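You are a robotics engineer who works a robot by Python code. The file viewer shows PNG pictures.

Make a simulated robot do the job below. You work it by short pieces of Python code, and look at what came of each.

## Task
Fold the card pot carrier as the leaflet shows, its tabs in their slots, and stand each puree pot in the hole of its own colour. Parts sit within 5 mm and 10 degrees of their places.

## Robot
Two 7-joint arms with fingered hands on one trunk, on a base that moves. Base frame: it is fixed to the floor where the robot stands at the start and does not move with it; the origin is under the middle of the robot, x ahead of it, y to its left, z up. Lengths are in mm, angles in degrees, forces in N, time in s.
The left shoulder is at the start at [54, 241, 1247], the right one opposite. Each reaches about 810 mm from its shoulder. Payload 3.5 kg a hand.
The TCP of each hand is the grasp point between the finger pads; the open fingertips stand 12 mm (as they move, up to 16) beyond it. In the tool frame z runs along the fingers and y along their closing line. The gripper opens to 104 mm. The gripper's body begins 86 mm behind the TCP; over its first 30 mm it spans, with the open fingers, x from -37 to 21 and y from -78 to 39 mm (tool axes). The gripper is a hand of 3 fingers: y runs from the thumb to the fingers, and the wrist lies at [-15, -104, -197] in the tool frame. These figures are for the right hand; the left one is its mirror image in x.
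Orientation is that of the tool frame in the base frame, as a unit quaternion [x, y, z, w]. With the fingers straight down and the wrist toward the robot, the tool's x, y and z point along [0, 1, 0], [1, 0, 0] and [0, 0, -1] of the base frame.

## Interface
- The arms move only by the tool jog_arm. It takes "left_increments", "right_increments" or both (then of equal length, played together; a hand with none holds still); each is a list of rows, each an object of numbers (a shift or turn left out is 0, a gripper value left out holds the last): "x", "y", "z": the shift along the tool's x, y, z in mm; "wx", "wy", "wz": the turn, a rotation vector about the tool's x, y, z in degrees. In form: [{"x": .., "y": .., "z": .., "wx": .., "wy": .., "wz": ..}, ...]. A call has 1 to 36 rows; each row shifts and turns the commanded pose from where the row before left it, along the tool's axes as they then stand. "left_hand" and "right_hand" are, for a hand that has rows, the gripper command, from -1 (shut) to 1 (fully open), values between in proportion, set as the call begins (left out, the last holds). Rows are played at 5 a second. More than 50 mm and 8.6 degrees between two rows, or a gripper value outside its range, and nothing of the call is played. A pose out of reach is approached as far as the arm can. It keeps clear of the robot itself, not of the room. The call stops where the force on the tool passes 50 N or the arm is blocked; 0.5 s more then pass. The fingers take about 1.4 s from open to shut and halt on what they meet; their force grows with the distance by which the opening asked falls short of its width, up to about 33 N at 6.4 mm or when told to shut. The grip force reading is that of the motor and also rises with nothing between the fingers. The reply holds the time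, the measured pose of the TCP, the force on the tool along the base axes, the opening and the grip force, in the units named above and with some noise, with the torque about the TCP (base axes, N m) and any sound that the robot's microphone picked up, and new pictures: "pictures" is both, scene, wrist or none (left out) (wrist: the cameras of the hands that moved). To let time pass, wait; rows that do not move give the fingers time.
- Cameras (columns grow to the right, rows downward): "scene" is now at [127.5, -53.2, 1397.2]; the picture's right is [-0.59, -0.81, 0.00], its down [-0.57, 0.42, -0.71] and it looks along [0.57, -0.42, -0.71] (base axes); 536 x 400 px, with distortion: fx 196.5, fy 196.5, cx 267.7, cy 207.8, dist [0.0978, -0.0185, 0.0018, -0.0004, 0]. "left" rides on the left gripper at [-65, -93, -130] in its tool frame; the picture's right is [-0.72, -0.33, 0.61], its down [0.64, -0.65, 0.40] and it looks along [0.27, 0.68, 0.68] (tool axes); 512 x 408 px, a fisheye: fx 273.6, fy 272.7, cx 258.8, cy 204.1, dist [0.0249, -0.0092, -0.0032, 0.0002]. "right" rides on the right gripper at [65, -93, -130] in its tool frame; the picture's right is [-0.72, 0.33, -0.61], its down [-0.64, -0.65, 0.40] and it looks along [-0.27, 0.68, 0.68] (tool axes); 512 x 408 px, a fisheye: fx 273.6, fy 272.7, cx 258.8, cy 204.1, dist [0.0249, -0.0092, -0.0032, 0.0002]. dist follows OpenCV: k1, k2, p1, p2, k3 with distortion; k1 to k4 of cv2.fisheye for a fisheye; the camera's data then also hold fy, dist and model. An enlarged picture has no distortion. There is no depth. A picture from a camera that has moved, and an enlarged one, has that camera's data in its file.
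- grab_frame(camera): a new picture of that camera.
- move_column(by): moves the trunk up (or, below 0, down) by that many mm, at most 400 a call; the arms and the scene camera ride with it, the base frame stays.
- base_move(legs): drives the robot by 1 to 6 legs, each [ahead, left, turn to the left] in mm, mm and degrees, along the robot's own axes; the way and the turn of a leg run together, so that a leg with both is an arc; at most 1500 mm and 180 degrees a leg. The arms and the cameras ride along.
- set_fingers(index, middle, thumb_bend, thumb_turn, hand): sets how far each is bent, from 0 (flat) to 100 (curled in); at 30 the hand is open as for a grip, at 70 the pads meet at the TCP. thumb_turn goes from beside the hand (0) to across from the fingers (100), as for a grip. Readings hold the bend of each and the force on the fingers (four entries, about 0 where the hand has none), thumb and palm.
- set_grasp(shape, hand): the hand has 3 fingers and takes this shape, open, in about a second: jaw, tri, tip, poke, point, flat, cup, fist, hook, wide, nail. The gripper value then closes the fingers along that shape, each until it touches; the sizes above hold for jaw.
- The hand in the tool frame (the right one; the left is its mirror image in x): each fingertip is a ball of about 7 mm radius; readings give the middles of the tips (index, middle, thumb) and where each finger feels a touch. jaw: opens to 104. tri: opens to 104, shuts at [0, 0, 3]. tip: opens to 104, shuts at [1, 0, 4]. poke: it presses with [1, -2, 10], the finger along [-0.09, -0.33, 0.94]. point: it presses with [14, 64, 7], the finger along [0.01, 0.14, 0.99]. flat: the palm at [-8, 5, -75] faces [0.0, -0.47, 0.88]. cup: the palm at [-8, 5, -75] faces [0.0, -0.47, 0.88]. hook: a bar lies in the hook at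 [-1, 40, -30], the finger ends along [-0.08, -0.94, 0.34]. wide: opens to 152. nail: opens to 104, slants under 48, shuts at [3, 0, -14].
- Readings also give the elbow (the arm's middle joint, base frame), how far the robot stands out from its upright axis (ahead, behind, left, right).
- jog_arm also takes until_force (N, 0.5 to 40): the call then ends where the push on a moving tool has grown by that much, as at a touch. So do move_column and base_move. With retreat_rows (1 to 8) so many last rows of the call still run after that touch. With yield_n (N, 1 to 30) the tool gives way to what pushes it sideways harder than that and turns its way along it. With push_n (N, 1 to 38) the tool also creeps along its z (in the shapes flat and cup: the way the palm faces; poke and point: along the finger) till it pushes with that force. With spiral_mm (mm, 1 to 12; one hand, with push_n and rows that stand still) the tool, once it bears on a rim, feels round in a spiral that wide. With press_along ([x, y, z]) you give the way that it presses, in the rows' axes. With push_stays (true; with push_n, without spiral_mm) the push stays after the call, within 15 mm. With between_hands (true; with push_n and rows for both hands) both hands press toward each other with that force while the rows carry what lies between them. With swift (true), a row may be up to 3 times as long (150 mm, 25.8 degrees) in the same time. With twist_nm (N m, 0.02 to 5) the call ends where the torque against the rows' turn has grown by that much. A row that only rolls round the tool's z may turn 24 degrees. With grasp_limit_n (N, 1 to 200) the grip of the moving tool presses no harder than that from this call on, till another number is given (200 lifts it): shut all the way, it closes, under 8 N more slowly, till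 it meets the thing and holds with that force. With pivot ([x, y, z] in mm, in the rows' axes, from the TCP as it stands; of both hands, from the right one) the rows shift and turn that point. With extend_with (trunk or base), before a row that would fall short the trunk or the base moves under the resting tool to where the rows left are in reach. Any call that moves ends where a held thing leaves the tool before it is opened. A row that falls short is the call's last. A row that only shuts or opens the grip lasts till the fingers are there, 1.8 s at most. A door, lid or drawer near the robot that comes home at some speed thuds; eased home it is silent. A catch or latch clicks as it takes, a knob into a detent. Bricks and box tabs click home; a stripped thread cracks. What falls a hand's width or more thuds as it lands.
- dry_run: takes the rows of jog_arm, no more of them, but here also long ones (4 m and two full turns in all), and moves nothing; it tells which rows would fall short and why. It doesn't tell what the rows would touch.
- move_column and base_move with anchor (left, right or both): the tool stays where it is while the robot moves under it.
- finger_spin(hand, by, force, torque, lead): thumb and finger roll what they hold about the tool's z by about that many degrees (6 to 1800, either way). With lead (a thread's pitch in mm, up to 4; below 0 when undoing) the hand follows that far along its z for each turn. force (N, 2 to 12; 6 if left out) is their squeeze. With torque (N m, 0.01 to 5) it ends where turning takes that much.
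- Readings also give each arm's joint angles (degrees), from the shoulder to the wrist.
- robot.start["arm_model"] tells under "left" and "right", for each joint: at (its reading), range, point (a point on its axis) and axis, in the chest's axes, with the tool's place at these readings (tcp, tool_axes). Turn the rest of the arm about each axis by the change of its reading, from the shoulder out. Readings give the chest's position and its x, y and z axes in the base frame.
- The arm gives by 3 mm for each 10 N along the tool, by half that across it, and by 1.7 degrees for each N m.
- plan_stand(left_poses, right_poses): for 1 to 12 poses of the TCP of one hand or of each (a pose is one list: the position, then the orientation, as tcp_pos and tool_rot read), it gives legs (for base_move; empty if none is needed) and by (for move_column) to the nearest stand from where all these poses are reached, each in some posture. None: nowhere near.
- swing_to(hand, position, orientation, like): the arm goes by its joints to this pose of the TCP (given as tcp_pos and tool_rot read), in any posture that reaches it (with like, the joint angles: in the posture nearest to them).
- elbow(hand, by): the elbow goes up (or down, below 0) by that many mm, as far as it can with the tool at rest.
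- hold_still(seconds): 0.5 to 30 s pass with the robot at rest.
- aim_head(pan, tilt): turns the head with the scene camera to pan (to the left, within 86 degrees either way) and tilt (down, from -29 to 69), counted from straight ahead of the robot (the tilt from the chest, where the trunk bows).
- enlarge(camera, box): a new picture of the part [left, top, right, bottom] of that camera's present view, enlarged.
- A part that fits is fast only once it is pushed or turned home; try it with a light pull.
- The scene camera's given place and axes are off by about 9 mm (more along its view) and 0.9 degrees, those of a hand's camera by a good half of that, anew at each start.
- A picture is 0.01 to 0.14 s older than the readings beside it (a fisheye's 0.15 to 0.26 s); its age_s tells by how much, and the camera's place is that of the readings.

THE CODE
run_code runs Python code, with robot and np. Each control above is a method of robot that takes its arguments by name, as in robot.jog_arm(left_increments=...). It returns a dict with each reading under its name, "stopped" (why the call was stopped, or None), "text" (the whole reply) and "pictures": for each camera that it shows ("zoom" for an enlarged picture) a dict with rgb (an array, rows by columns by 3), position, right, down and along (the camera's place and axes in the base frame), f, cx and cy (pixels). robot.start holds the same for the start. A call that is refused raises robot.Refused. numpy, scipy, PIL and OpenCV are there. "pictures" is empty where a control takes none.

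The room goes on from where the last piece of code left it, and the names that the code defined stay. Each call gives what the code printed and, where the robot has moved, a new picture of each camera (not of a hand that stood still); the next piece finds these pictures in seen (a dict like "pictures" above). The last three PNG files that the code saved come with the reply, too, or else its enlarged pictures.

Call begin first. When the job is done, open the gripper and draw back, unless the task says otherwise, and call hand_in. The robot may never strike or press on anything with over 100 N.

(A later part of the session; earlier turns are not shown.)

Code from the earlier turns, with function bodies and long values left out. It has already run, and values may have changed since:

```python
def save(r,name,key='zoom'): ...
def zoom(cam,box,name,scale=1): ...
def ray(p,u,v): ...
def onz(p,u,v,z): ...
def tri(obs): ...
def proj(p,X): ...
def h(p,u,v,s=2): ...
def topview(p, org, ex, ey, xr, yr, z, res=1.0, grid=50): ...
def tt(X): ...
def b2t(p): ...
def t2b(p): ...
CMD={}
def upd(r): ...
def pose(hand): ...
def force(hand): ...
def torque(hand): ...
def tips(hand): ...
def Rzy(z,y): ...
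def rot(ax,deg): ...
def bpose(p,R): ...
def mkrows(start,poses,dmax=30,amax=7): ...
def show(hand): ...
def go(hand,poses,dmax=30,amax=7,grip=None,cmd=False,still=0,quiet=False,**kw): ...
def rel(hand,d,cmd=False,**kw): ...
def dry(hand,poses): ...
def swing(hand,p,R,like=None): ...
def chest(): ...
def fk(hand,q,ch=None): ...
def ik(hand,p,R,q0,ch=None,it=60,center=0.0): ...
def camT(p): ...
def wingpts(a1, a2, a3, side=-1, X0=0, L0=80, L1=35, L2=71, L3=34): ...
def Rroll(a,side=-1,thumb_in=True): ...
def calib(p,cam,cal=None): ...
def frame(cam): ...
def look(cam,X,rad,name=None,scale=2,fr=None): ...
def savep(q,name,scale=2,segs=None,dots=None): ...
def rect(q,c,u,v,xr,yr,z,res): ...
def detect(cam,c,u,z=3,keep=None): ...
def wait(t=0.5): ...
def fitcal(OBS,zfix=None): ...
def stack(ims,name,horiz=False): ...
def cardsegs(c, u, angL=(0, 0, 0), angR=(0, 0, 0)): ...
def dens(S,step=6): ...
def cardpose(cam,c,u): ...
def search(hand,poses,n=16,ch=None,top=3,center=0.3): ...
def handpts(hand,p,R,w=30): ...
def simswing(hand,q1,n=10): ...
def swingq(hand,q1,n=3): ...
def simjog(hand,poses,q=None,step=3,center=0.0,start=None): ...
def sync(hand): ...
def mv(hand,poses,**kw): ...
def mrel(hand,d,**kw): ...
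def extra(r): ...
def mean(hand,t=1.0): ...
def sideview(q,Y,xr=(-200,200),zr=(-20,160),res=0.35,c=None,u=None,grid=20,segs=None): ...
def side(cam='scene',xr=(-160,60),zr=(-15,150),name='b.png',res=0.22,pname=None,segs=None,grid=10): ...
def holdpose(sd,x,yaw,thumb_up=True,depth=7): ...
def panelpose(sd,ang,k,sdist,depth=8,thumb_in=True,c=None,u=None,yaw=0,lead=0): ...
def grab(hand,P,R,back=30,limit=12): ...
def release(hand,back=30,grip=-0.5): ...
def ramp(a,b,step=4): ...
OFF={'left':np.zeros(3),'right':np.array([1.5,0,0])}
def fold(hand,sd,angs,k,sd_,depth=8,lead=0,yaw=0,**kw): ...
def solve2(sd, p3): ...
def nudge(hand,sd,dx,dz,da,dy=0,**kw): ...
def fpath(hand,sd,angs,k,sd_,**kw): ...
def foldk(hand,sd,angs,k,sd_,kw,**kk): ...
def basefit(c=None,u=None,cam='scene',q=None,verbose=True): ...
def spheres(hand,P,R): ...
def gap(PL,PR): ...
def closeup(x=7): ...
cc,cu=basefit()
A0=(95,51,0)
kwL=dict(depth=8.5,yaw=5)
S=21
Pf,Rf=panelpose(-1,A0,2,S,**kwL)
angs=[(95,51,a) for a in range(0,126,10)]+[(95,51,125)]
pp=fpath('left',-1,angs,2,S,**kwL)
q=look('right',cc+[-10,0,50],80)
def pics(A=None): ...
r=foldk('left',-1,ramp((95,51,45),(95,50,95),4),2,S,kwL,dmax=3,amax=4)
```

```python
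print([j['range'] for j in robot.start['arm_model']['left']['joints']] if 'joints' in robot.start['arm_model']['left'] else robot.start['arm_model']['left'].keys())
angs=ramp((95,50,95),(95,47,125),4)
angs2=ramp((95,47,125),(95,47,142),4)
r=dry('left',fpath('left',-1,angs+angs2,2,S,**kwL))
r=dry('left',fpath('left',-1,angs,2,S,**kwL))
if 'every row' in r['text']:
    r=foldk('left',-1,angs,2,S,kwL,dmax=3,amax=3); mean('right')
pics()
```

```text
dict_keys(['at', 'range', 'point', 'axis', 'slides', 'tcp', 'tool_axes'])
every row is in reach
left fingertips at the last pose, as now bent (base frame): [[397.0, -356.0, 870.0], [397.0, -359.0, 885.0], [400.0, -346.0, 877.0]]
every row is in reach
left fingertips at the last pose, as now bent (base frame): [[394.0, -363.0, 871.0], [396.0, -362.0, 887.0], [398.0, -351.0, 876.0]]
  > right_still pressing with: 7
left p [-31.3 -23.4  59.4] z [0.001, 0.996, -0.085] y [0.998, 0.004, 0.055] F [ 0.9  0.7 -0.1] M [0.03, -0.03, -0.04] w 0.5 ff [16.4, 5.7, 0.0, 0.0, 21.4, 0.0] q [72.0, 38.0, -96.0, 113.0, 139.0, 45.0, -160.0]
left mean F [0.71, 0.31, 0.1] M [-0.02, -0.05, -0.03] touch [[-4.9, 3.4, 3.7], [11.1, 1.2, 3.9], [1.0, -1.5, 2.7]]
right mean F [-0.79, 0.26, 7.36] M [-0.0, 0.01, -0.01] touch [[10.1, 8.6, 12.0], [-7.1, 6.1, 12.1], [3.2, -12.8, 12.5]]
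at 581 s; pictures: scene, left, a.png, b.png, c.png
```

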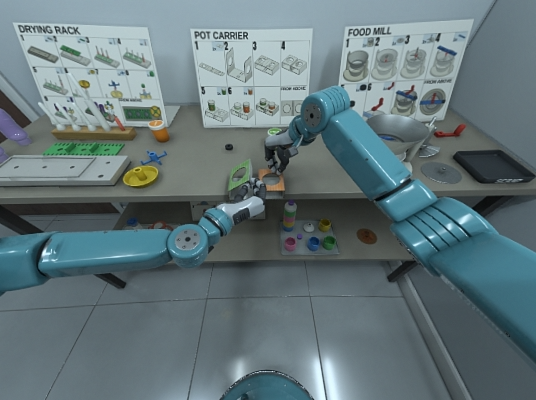

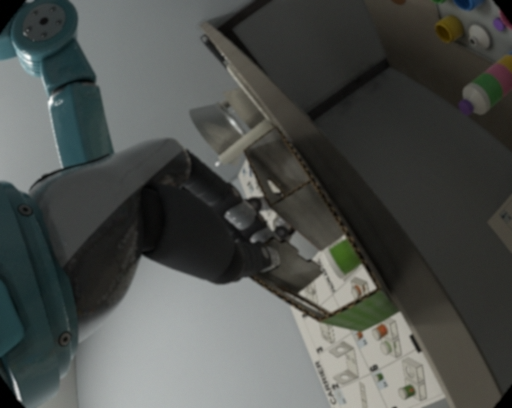

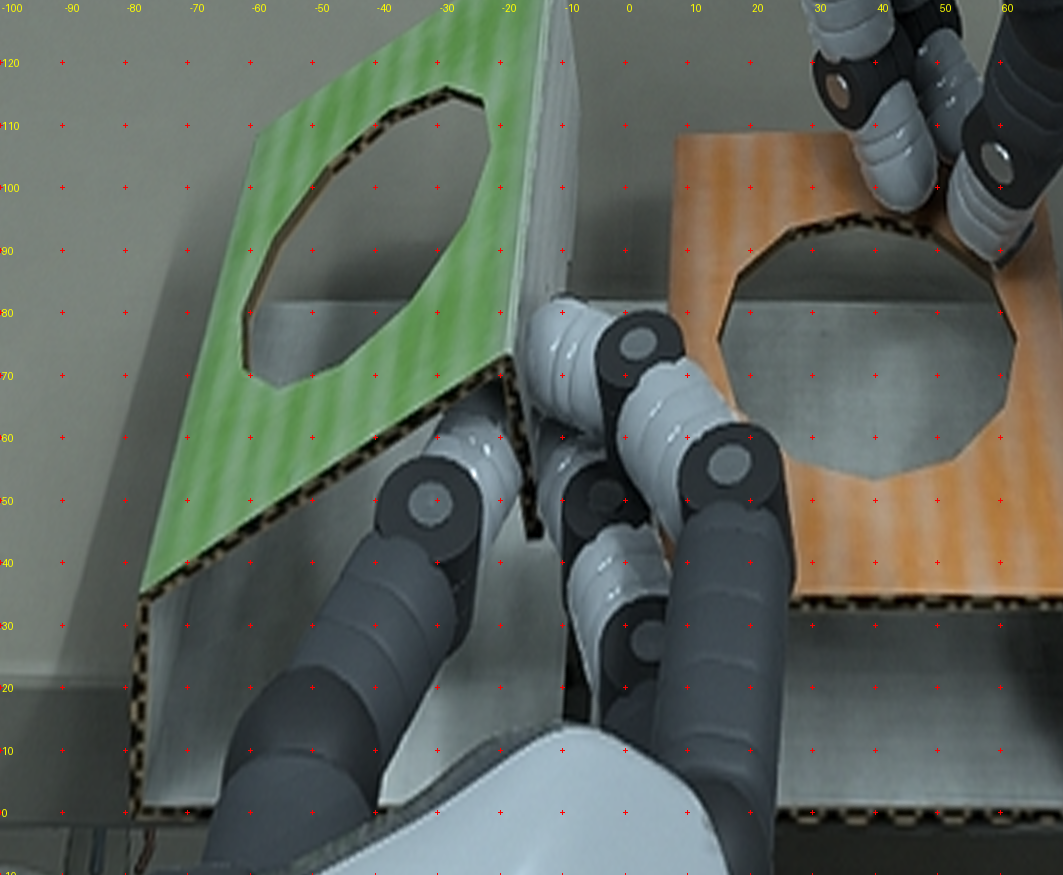

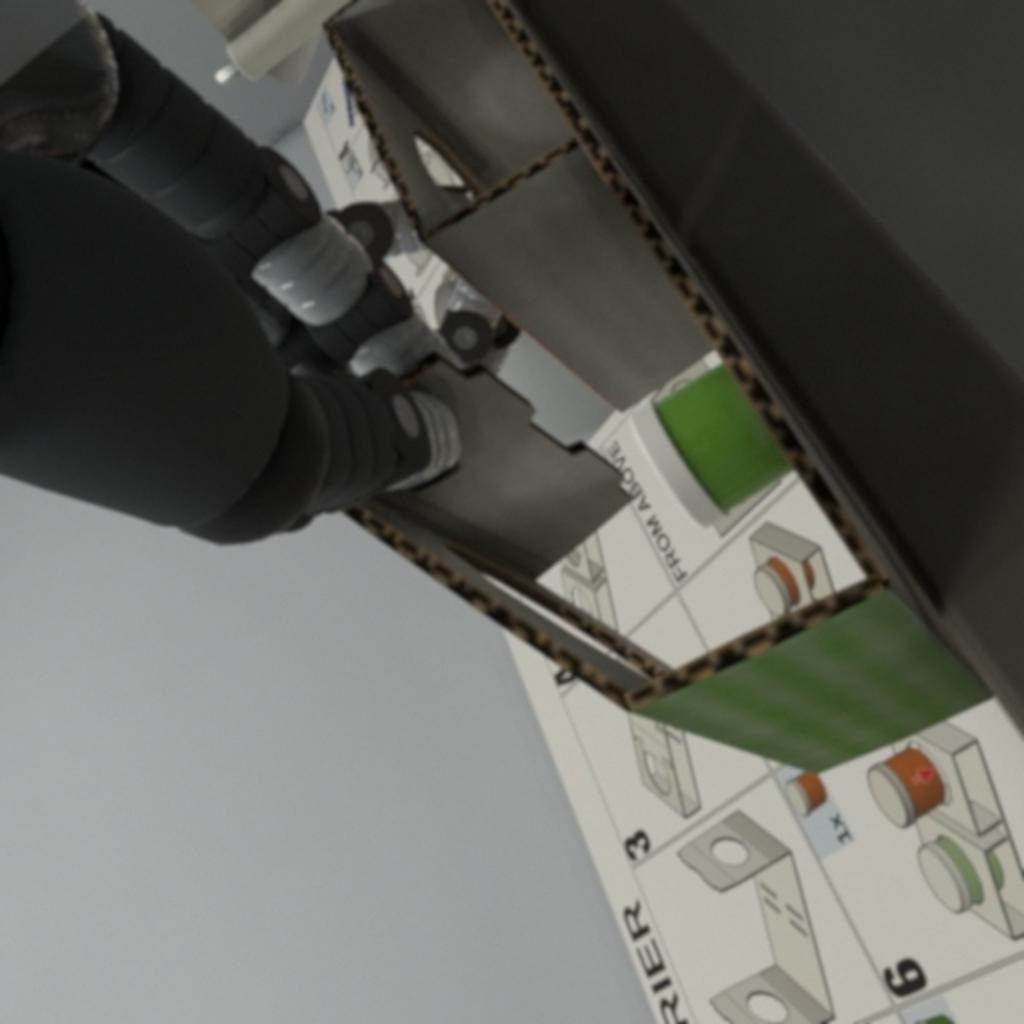

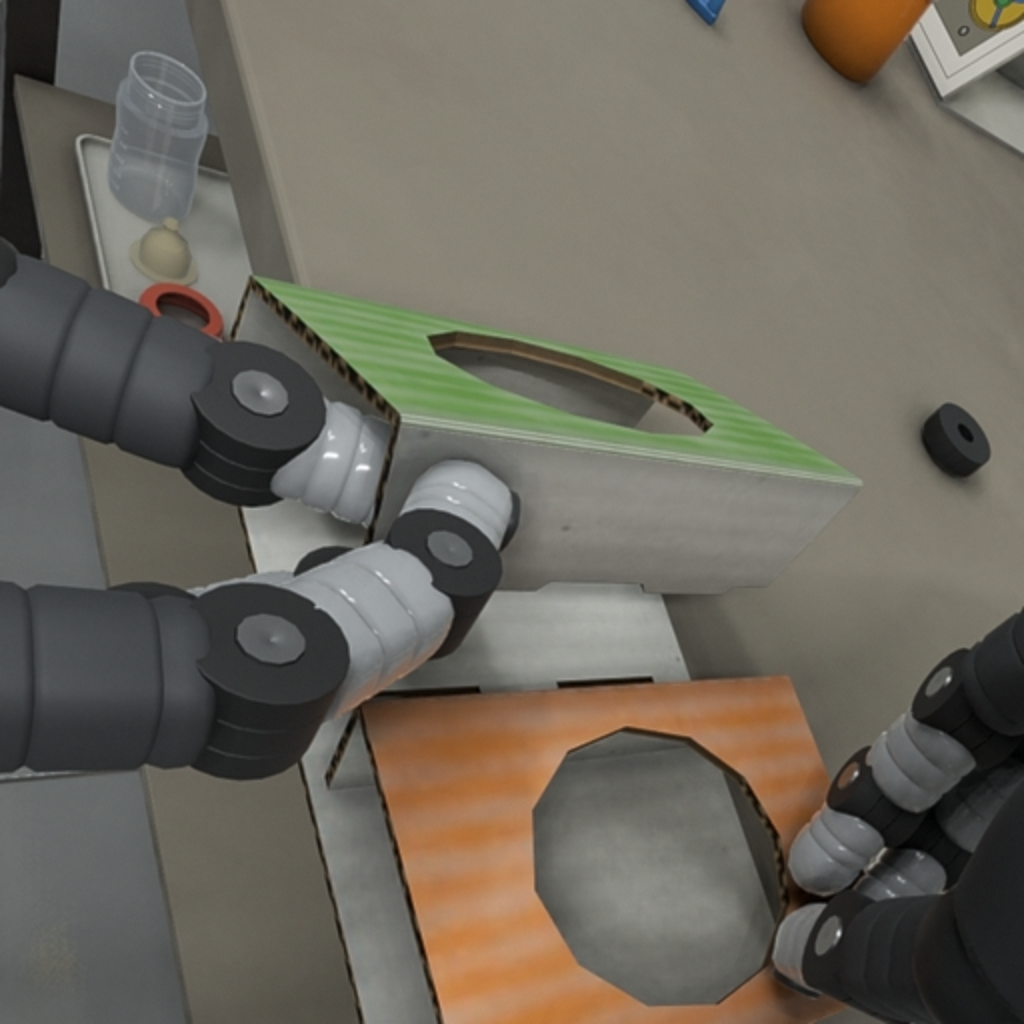

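```python
print(robot.start['arm_model']['left']['range'])
angs2=ramp((95,47,125),(95,47,134),3)
r=dry('left',fpath('left',-1,angs2,2,S,**kwL))
if 'every row' in r['text']:
    r=foldk('left',-1,angs2,2,S,kwL,dmax=2,amax=2,until_force=3); mean('right')
pics()
```

```text
[[-66.0, 170.0], [-23.0, 147.0], [-147.0, 147.0], [2.0, 144.0], [-164.0, 164.0], [-115.0, 115.0], [-172.0, 172.0]]
every row is in reach
left fingertips at the last pose, as now bent (base frame): [[397.0, -357.0, 869.0], [397.0, -359.0, 885.0], [401.0, -347.0, 876.0]]
  > right_still pressing with: 7
left p [-34.1 -22.8  58.7] z [-0.014, 0.997, -0.082] y [0.995, 0.006, -0.098] F [0.2 0.2 0. ] M [0.01, -0.06, -0.04] w 0.5 ff [16.4, 6.8, 0.0, 0.1, 22.5, 0.0] q [88.0, 35.0, -111.0, 114.0, 147.0, 51.0, -161.0]
left mean F [0.49, 0.04, -0.01] M [0.04, -0.07, -0.05] touch [[-7.3, 1.6, 3.3], [10.9, 2.0, 3.9], [0.2, -0.9, 2.5]]
right mean F [-0.73, -0.17, 7.46] M [-0.14, -0.01, -0.01] touch [None, None, [3.0, -13.2, 12.1]]
at 584 s; pictures: scene, left, a.png, b.png, c.png
```

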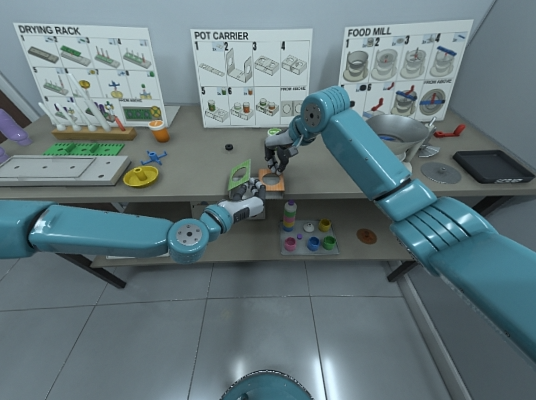

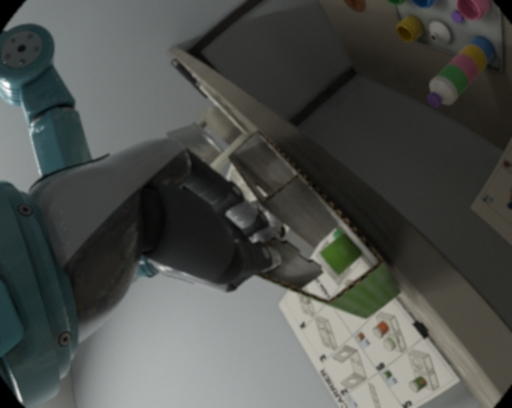

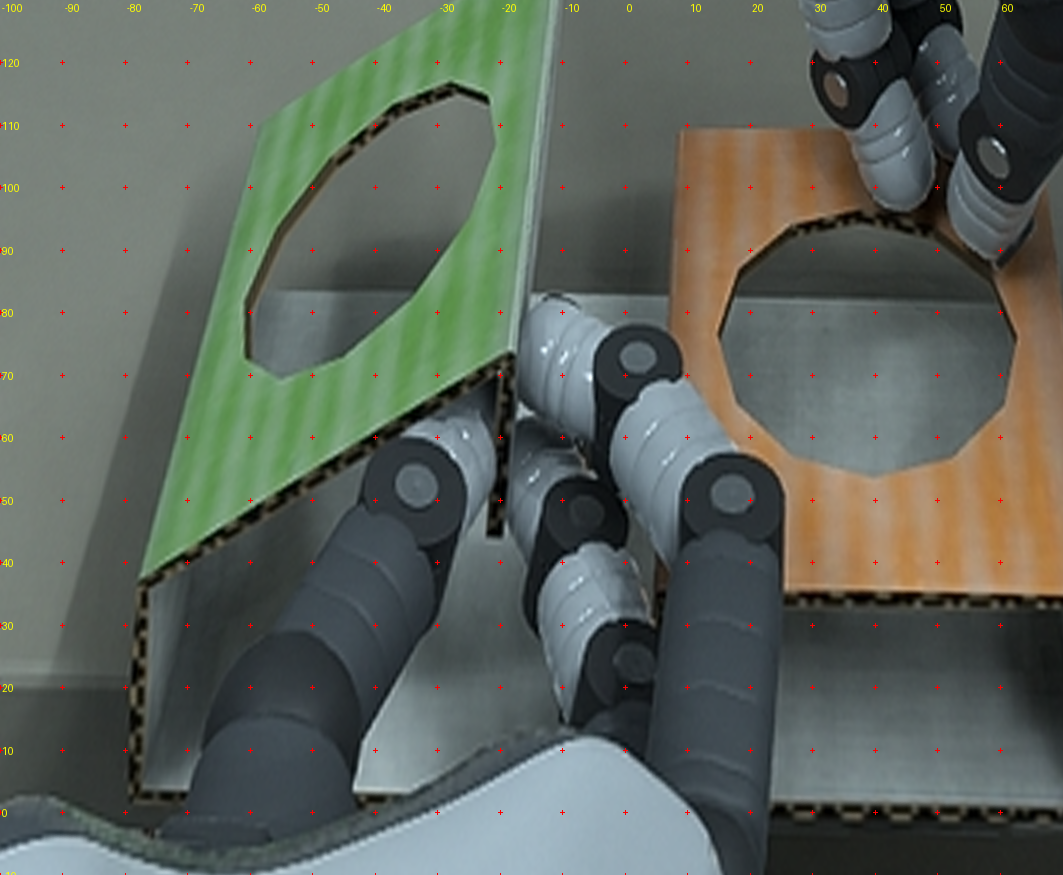

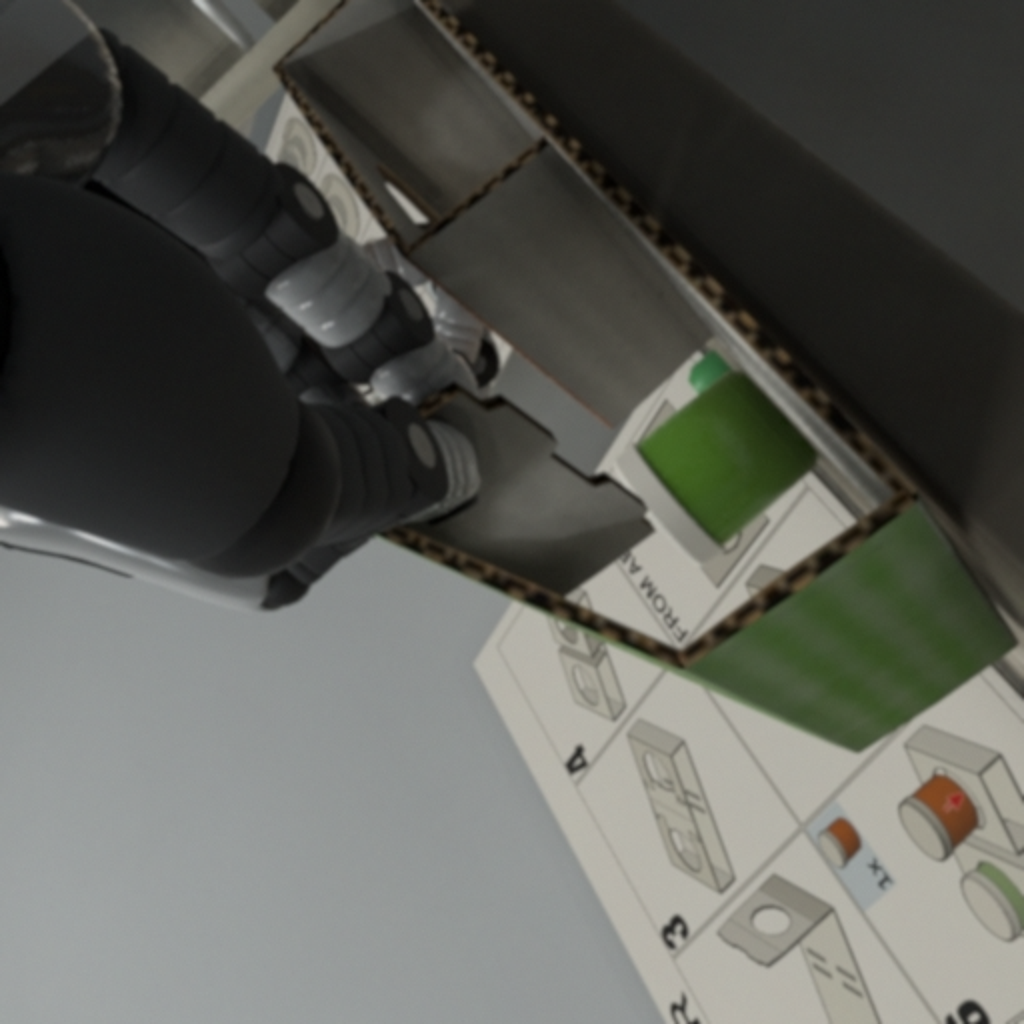

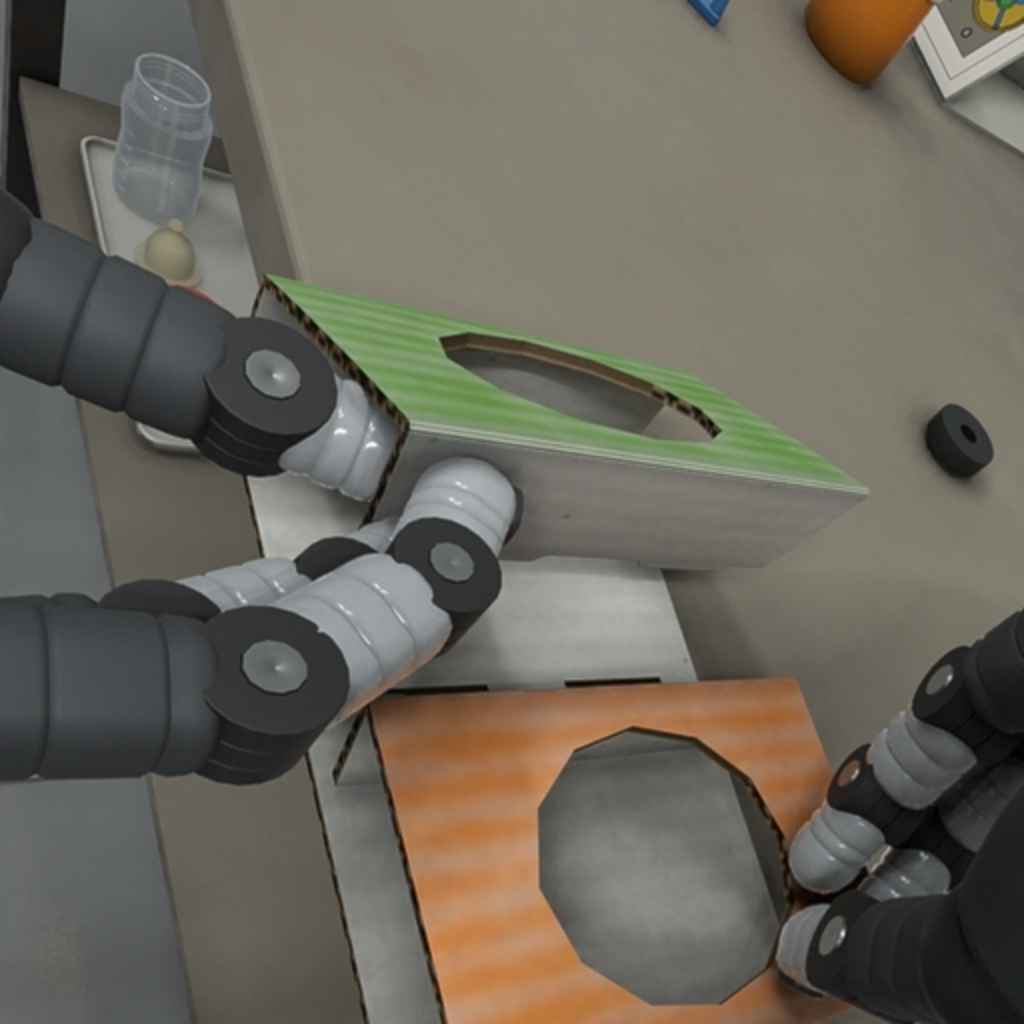

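```python
r=foldk('left',-1,ramp((95,47,134),(94,51,96),4),2,S,kwL,dmax=3,amax=3); mean('right')
q=side(name='a.png',xr=(-100,70),zr=(-10,130),res=0.16)
r=mv('left',[CMD['left']],grip=-0.66,still=5); print(tips('left')); mean('left')
q=side(name='b.png',xr=(-100,70),zr=(-10,130),res=0.16)
q=look('right',cc+[-10,0,40],80); savep(q,'c.png',2)
```

```text
> right_still pressing with: 7
left p [-21.8 -23.   59.5] z [0.036, 0.996, -0.078] y [0.875, 0.007, 0.484] F [-0.1 -1.2  0.5] M [-0.01, 0.02, 0.03] w 0.5 ff [15.3, 7.2, 0.1, 0.0, 21.9, 0.0] q [71.0, 33.0, -102.0, 104.0, 114.0, 56.0, -119.0]
left mean F [0.75, -0.79, 0.38] M [0.04, -0.0, 0.0] touch [[-6.8, 0.0, 3.9], [10.8, 2.1, 2.5], [-0.1, -0.8, 2.7]]
right mean F [-0.2, 0.33, 7.98] M [-0.08, -0.02, 0.0] touch [None, None, [3.1, -12.8, 12.6]]
  > right_still pressing with: 7
left p [-21.3 -23.2  58.5] z [0.037, 0.996, -0.078] y [0.875, 0.006, 0.483] F [ 0.5 -0.3 -0.2] M [-0.01, 0.02, 0.0] w 18.5 ff [0.0, 0.0, 0.0, 0.0, 0.0, 0.0] q [71.0, 33.0, -102.0, 104.0, 114.0, 56.0, -119.0]
[[ -4.4 -19.6  60.7]
 [-11.8 -18.2  75.5]
 [-35.7 -19.7  50. ]]
left mean F [0.27, -0.17, -0.11] M [-0.02, 0.0, -0.02] touch None
at 594 s; pictures: scene, left, a.png, b.png, c.png
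```

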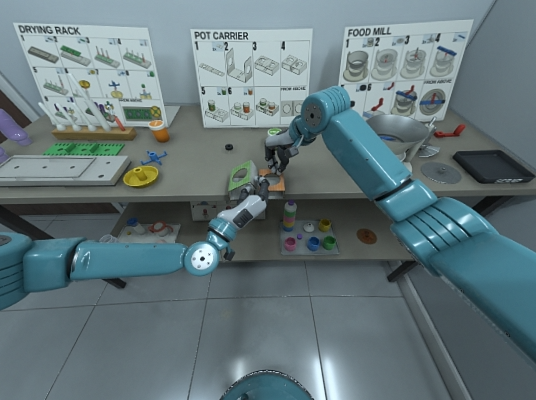

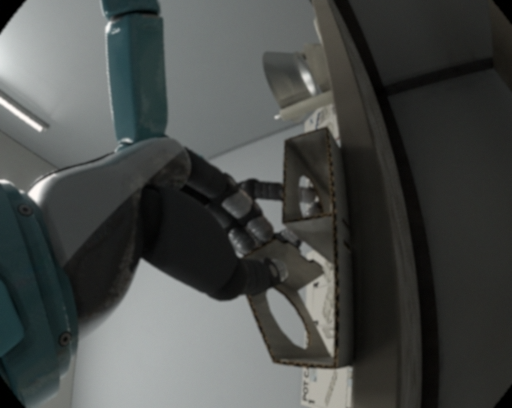

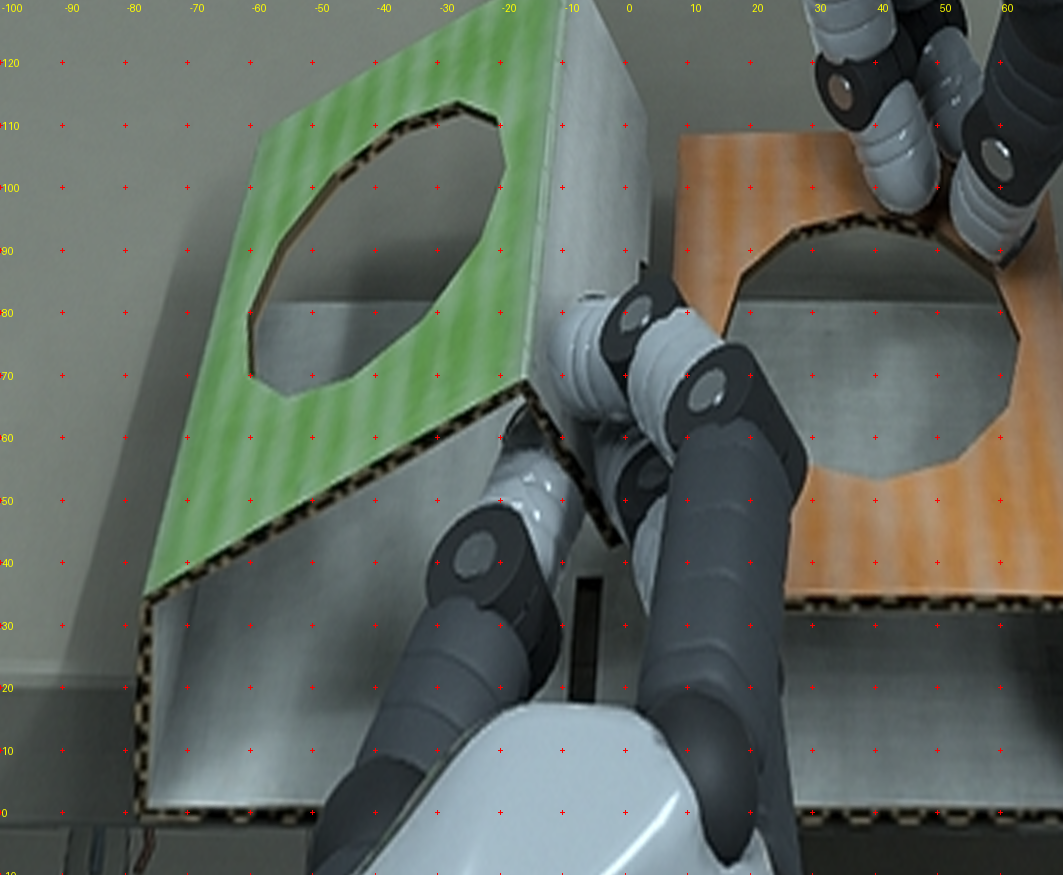

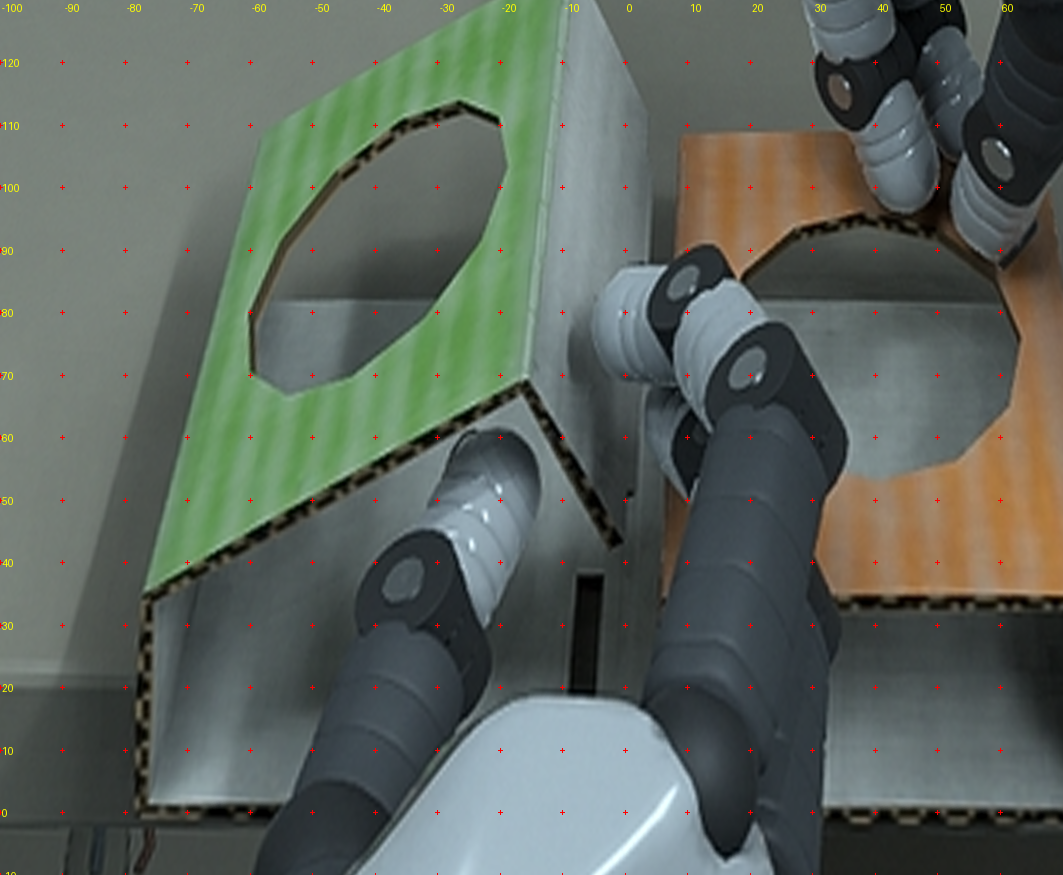

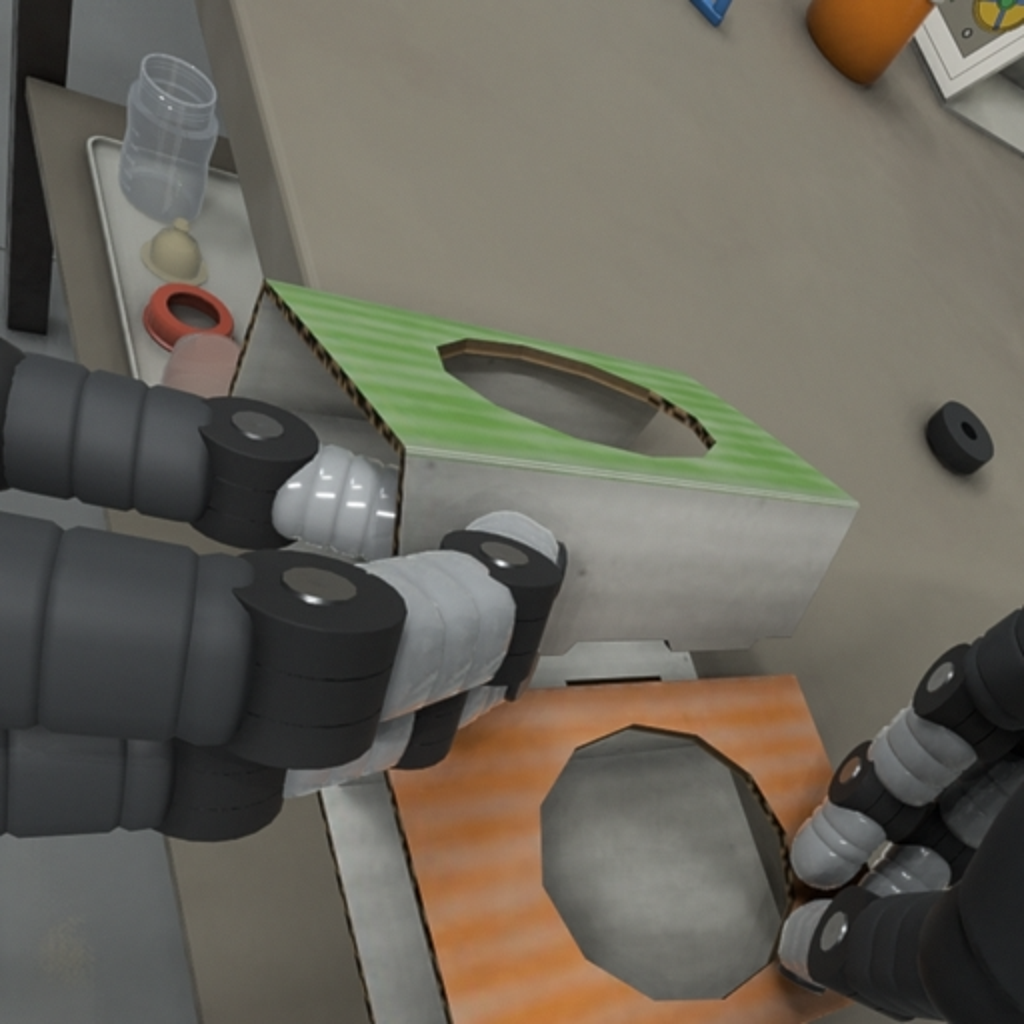

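```python
P,R=CMD['left']; r=mv('left',[(P-35*R[:,2],R)],dmax=4,until_force=3,quiet=True); show('left')
cc,cu=basefit()
A1=(94,56,90); S1=43; kwT=dict(depth=6.5,yaw=14)
OFF['left']=np.array([0.5,0,-1.0])
Pt,Rt=fpath('left',-1,[A1],1,S1,**kwT)[0]
path=[(Pt-30*Rt[:,2],Rt)]
r=dry('left',path+[(Pt,Rt)]+fpath('left',-1,[(92,70,90),(90,92,90)],1,S1,**kwT))
if 'every row' in r['text']:
    r=mv('left',path,dmax=8,amax=6,grip=-0.55); sync('left'); show('left')
q=look('scene',cc+[-10,-20,50],90); savep(q,'a.png',2,segs=cardsegs(cc,cu,A1,None))
q=look('left',Pt,60); savep(q,'b.png',2,segs=cardsegs(cc,cu,A1,None),dots=[Pt])
```

```text
> right_still pressing with: 7
left p [-23.  -57.3  60.2] z [0.036, 0.996, -0.079] y [0.876, 0.007, 0.482] F [-0.7 -1.1 -0.4] M [0.0, 0.02, 0.01] w 18.5 ff [0.0, 0.0, 0.0, 0.1, 0.0, 0.1] q [69.0, 35.0, -103.0, 111.0, 114.0, 60.0, -124.0]
base [-15.6  15.6   8.3] yaw -0.18 slots [-0.5  0.4] edge pts 98 span 152.0
every row is in reach
left fingertips at the last pose, as now bent (base frame): [[398.0, -347.0, 870.0], [408.0, -333.0, 871.0], [401.0, -341.0, 837.0]]
  > right_still pressing with: 7
left p [-58.4 -52.5  56. ] z [0.206, 0.971, 0.123] y [-0.501, -0.003, 0.865] F [ 0.4  0.1 -0.3] M [-0.02, 0.02, 0.0] w 23.3 ff [0.1, 0.1, 0.1, 0.0, 0.0, 0.0] q [49.0, 16.0, -89.0, 80.0, 92.0, 98.0, -32.0]
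left p [-58.5 -52.8  56. ] z [0.205, 0.971, 0.12] y [-0.498, -0.002, 0.867] F [-1.  -0.4 -0.4] M [0.0, 0.0, -0.04] w 23.3 ff [0.0, 0.0, 0.0, 0.0, 0.1, 0.1] q [49.0, 17.0, -89.0, 80.0, 92.0, 98.0, -32.0]
at 601 s; pictures: scene, left, a.png, b.png
```

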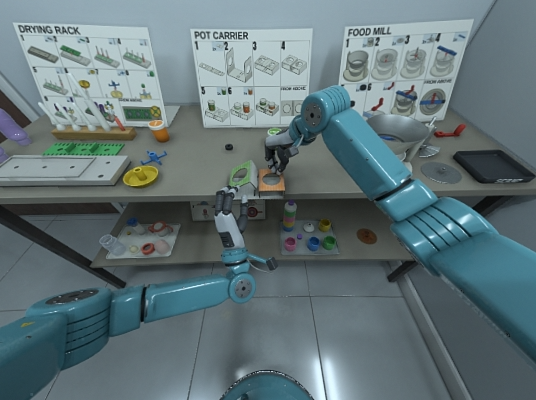

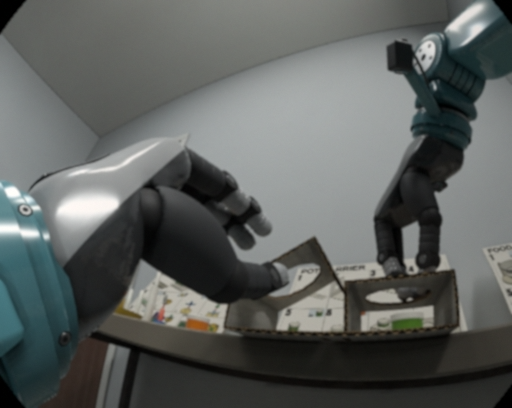

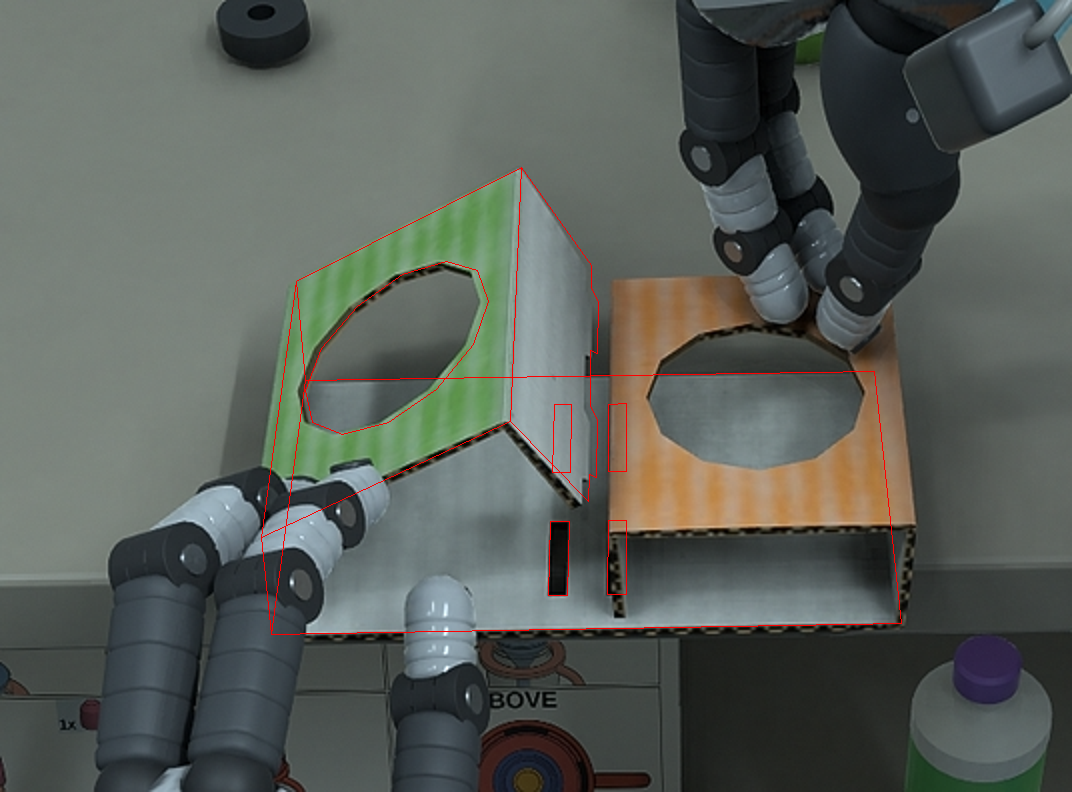

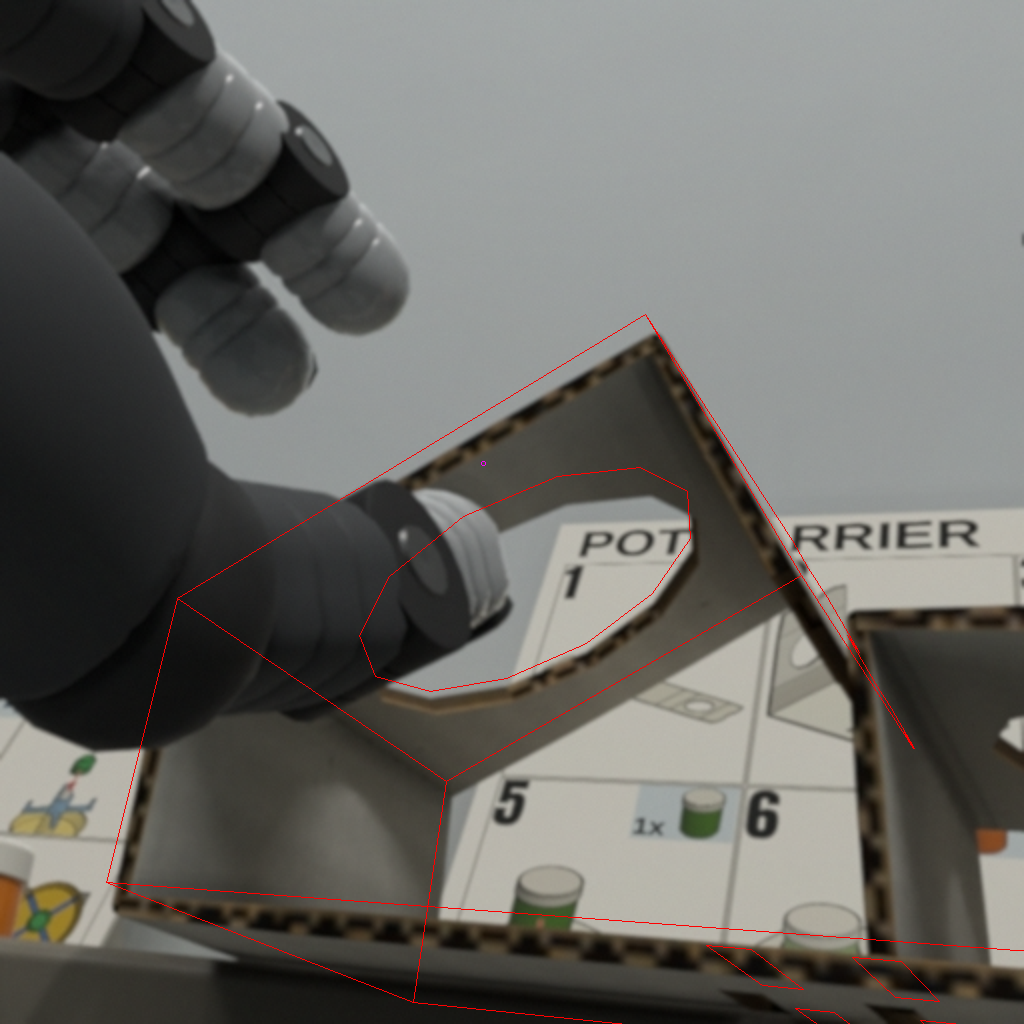

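```python
ok=grab('left',Pt,Rt,back=25,limit=24)
if ok:
    r=foldk('left',-1,ramp(A1,(88,81,90),3),1,S1,kwT,dmax=2.5,amax=3,until_force=6); mean('right')
def pics2():
    q=side(name='a.png',xr=(-90,30),zr=(-10,90),res=0.12,grid=5)
    q=look('left',cc+[-10,-30,10],50); savep(q,'b.png',2)
    q=look('right',cc+[-7,0,10],55); savep(q,'c.png',2)
pics2()
```

```text
> right_still pressing with: 7
  > right_still pressing with: 7
  > right_still pressing with: 7
  > right_still pressing with: 7
left p [-51.8 -24.1  60.7] z [0.214, 0.969, 0.122] y [-0.498, 0.001, 0.867] F [0.6 0.4 0.1] M [0.03, 0.0, 0.02] w 2.8 ff [14.0, 4.8, 0.1, 0.0, 19.2, 0.1] q [52.0, 14.0, -88.0, 75.0, 94.0, 95.0, -29.0]
left mean F [-0.05, 0.1, -0.06] M [0.01, -0.02, -0.02] touch [[-6.8, 0.2, 3.4], [10.8, 1.9, 1.9], [-0.9, -2.2, 2.6]]
  > right_still pressing with: 7
left p [-50.8 -24.6  48.3] z [0.25, 0.967, 0.05] y [-0.192, -0.001, 0.981] F [2.6 0.5 1.2] M [0.0, -0.03, -0.03] w 2.7 ff [14.9, 4.1, 0.1, 0.1, 19.1, 0.0] q [55.0, 20.0, -94.0, 77.0, 92.0, 89.0, -40.0]
left mean F [1.96, 0.33, 0.49] M [0.02, -0.02, -0.03] touch [[-5.1, -0.3, 3.0], [11.3, 0.5, 2.3], [0.1, -2.3, 2.2]]
right mean F [-0.57, -0.57, 6.87] M [-0.07, -0.05, -0.03] touch [None, None, [3.1, -11.2, 12.2]]
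at 612 s; pictures: scene, left, a.png, b.png, c.png
```

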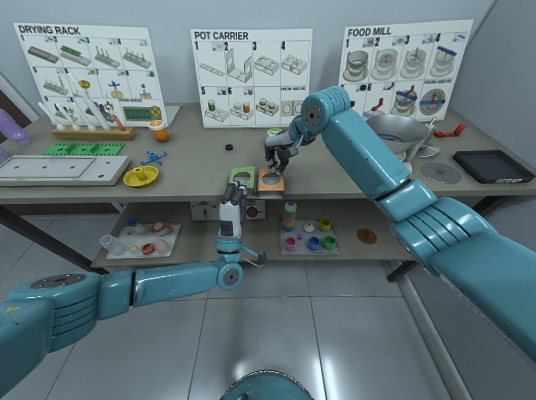

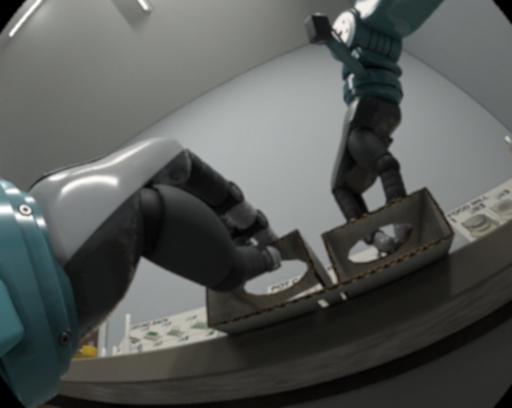

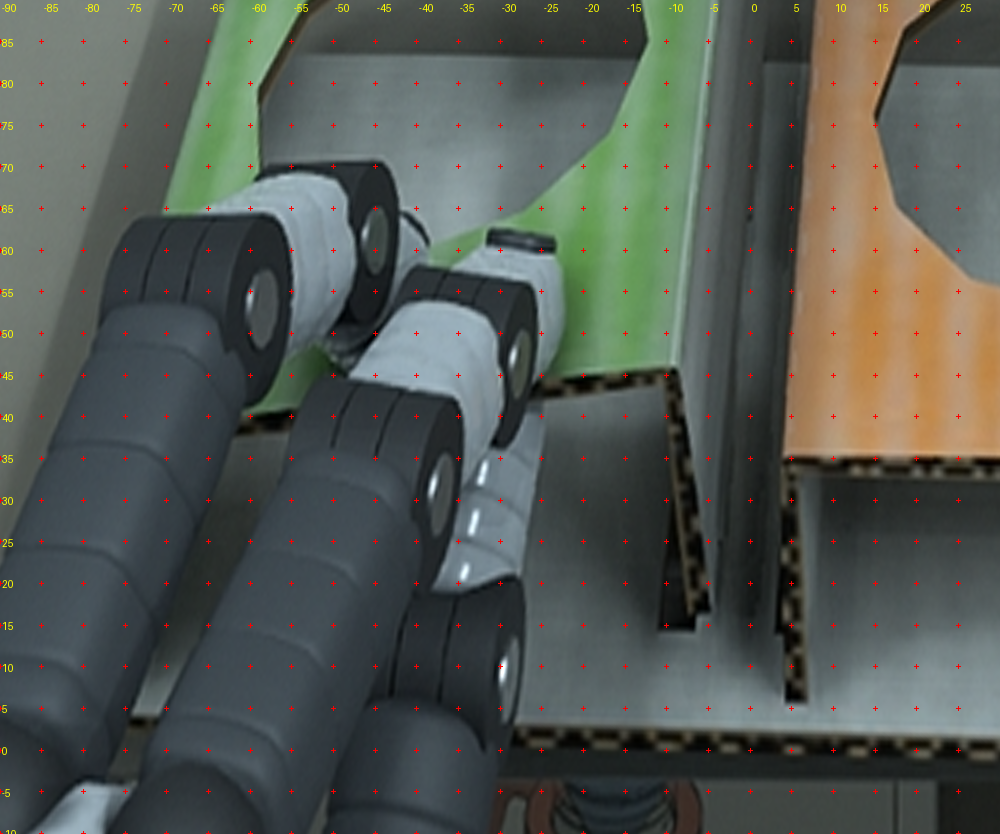

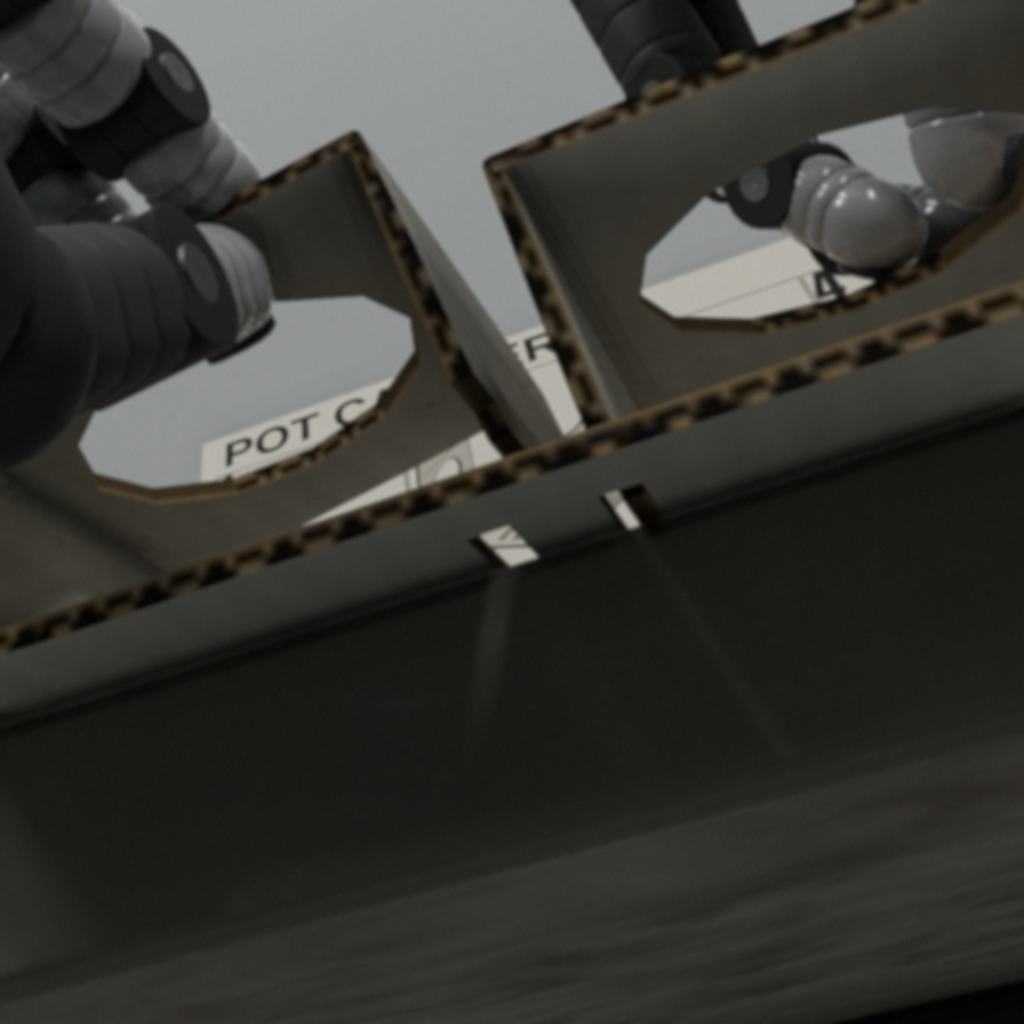

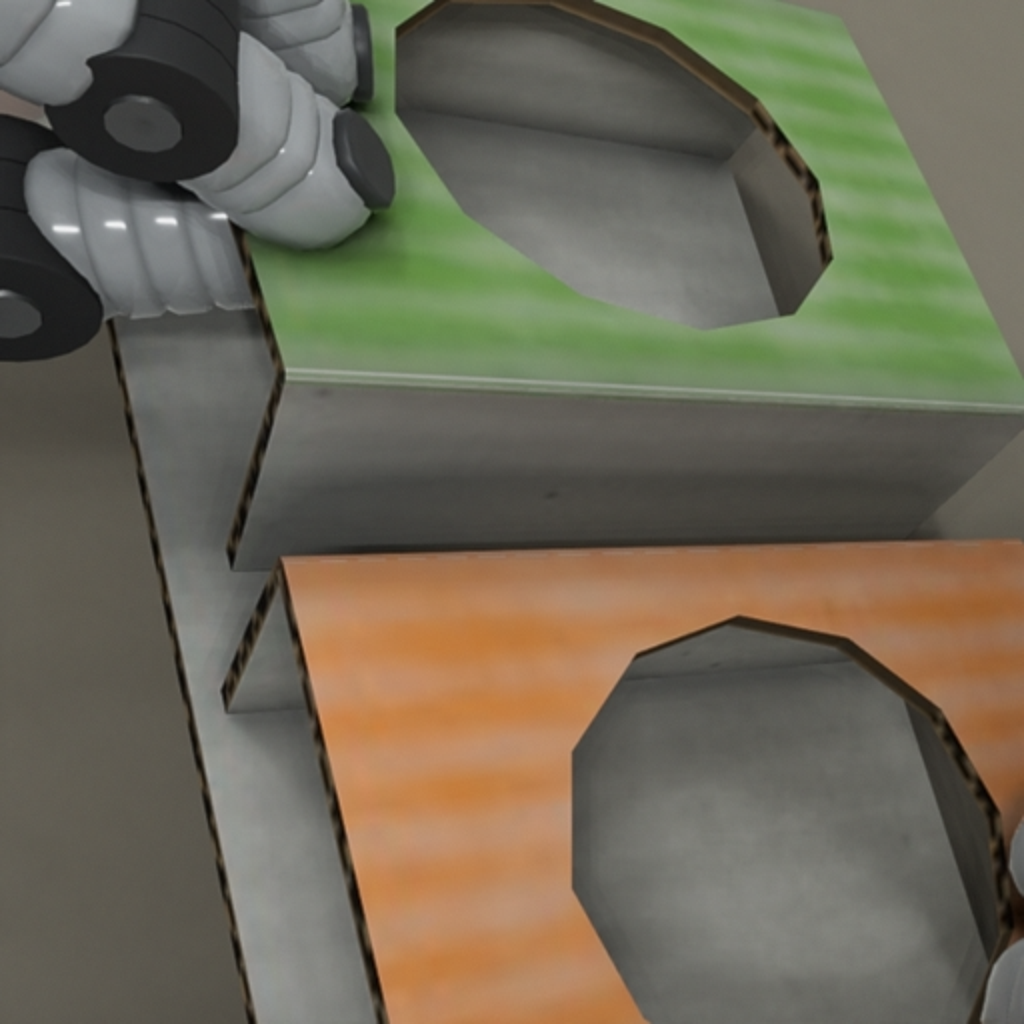

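```python
r=foldk('left',-1,ramp((88,81,90),(88,86,90),1.5),1,S1,kwT,dmax=1.2,amax=1.5,until_force=4); mean('right')
q=side(name='a.png',xr=(-45,25),zr=(-10,55),res=0.07,grid=5)
q=look('scene',cc+[-5,-10,15],45); savep(q,'b.png',2)
q=look('left',cc+[-10,-30,10],35); savep(q,'c.png',2)
```

```text
> right_still pressing with: 7
left p [-49.9 -22.4  43.2] z [0.254, 0.967, 0.029] y [-0.109, -0.001, 0.994] F [0.1 0.6 1.2] M [0.01, 0.02, -0.03] w 2.8 ff [15.7, 4.3, 0.1, 0.0, 19.2, 0.0] q [56.0, 21.0, -95.0, 78.0, 91.0, 86.0, -44.0]
left mean F [0.99, 0.45, 0.28] M [0.02, -0.05, 0.01] touch [[-5.6, 0.9, 3.2], [10.8, 0.6, 2.2], [0.1, -2.8, 2.1]]
right mean F [-0.31, -0.47, 7.57] M [-0.06, -0.06, -0.01] touch [None, None, [3.1, -11.8, 12.0]]
at 616 s; pictures: scene, left, a.png, b.png, c.png
```

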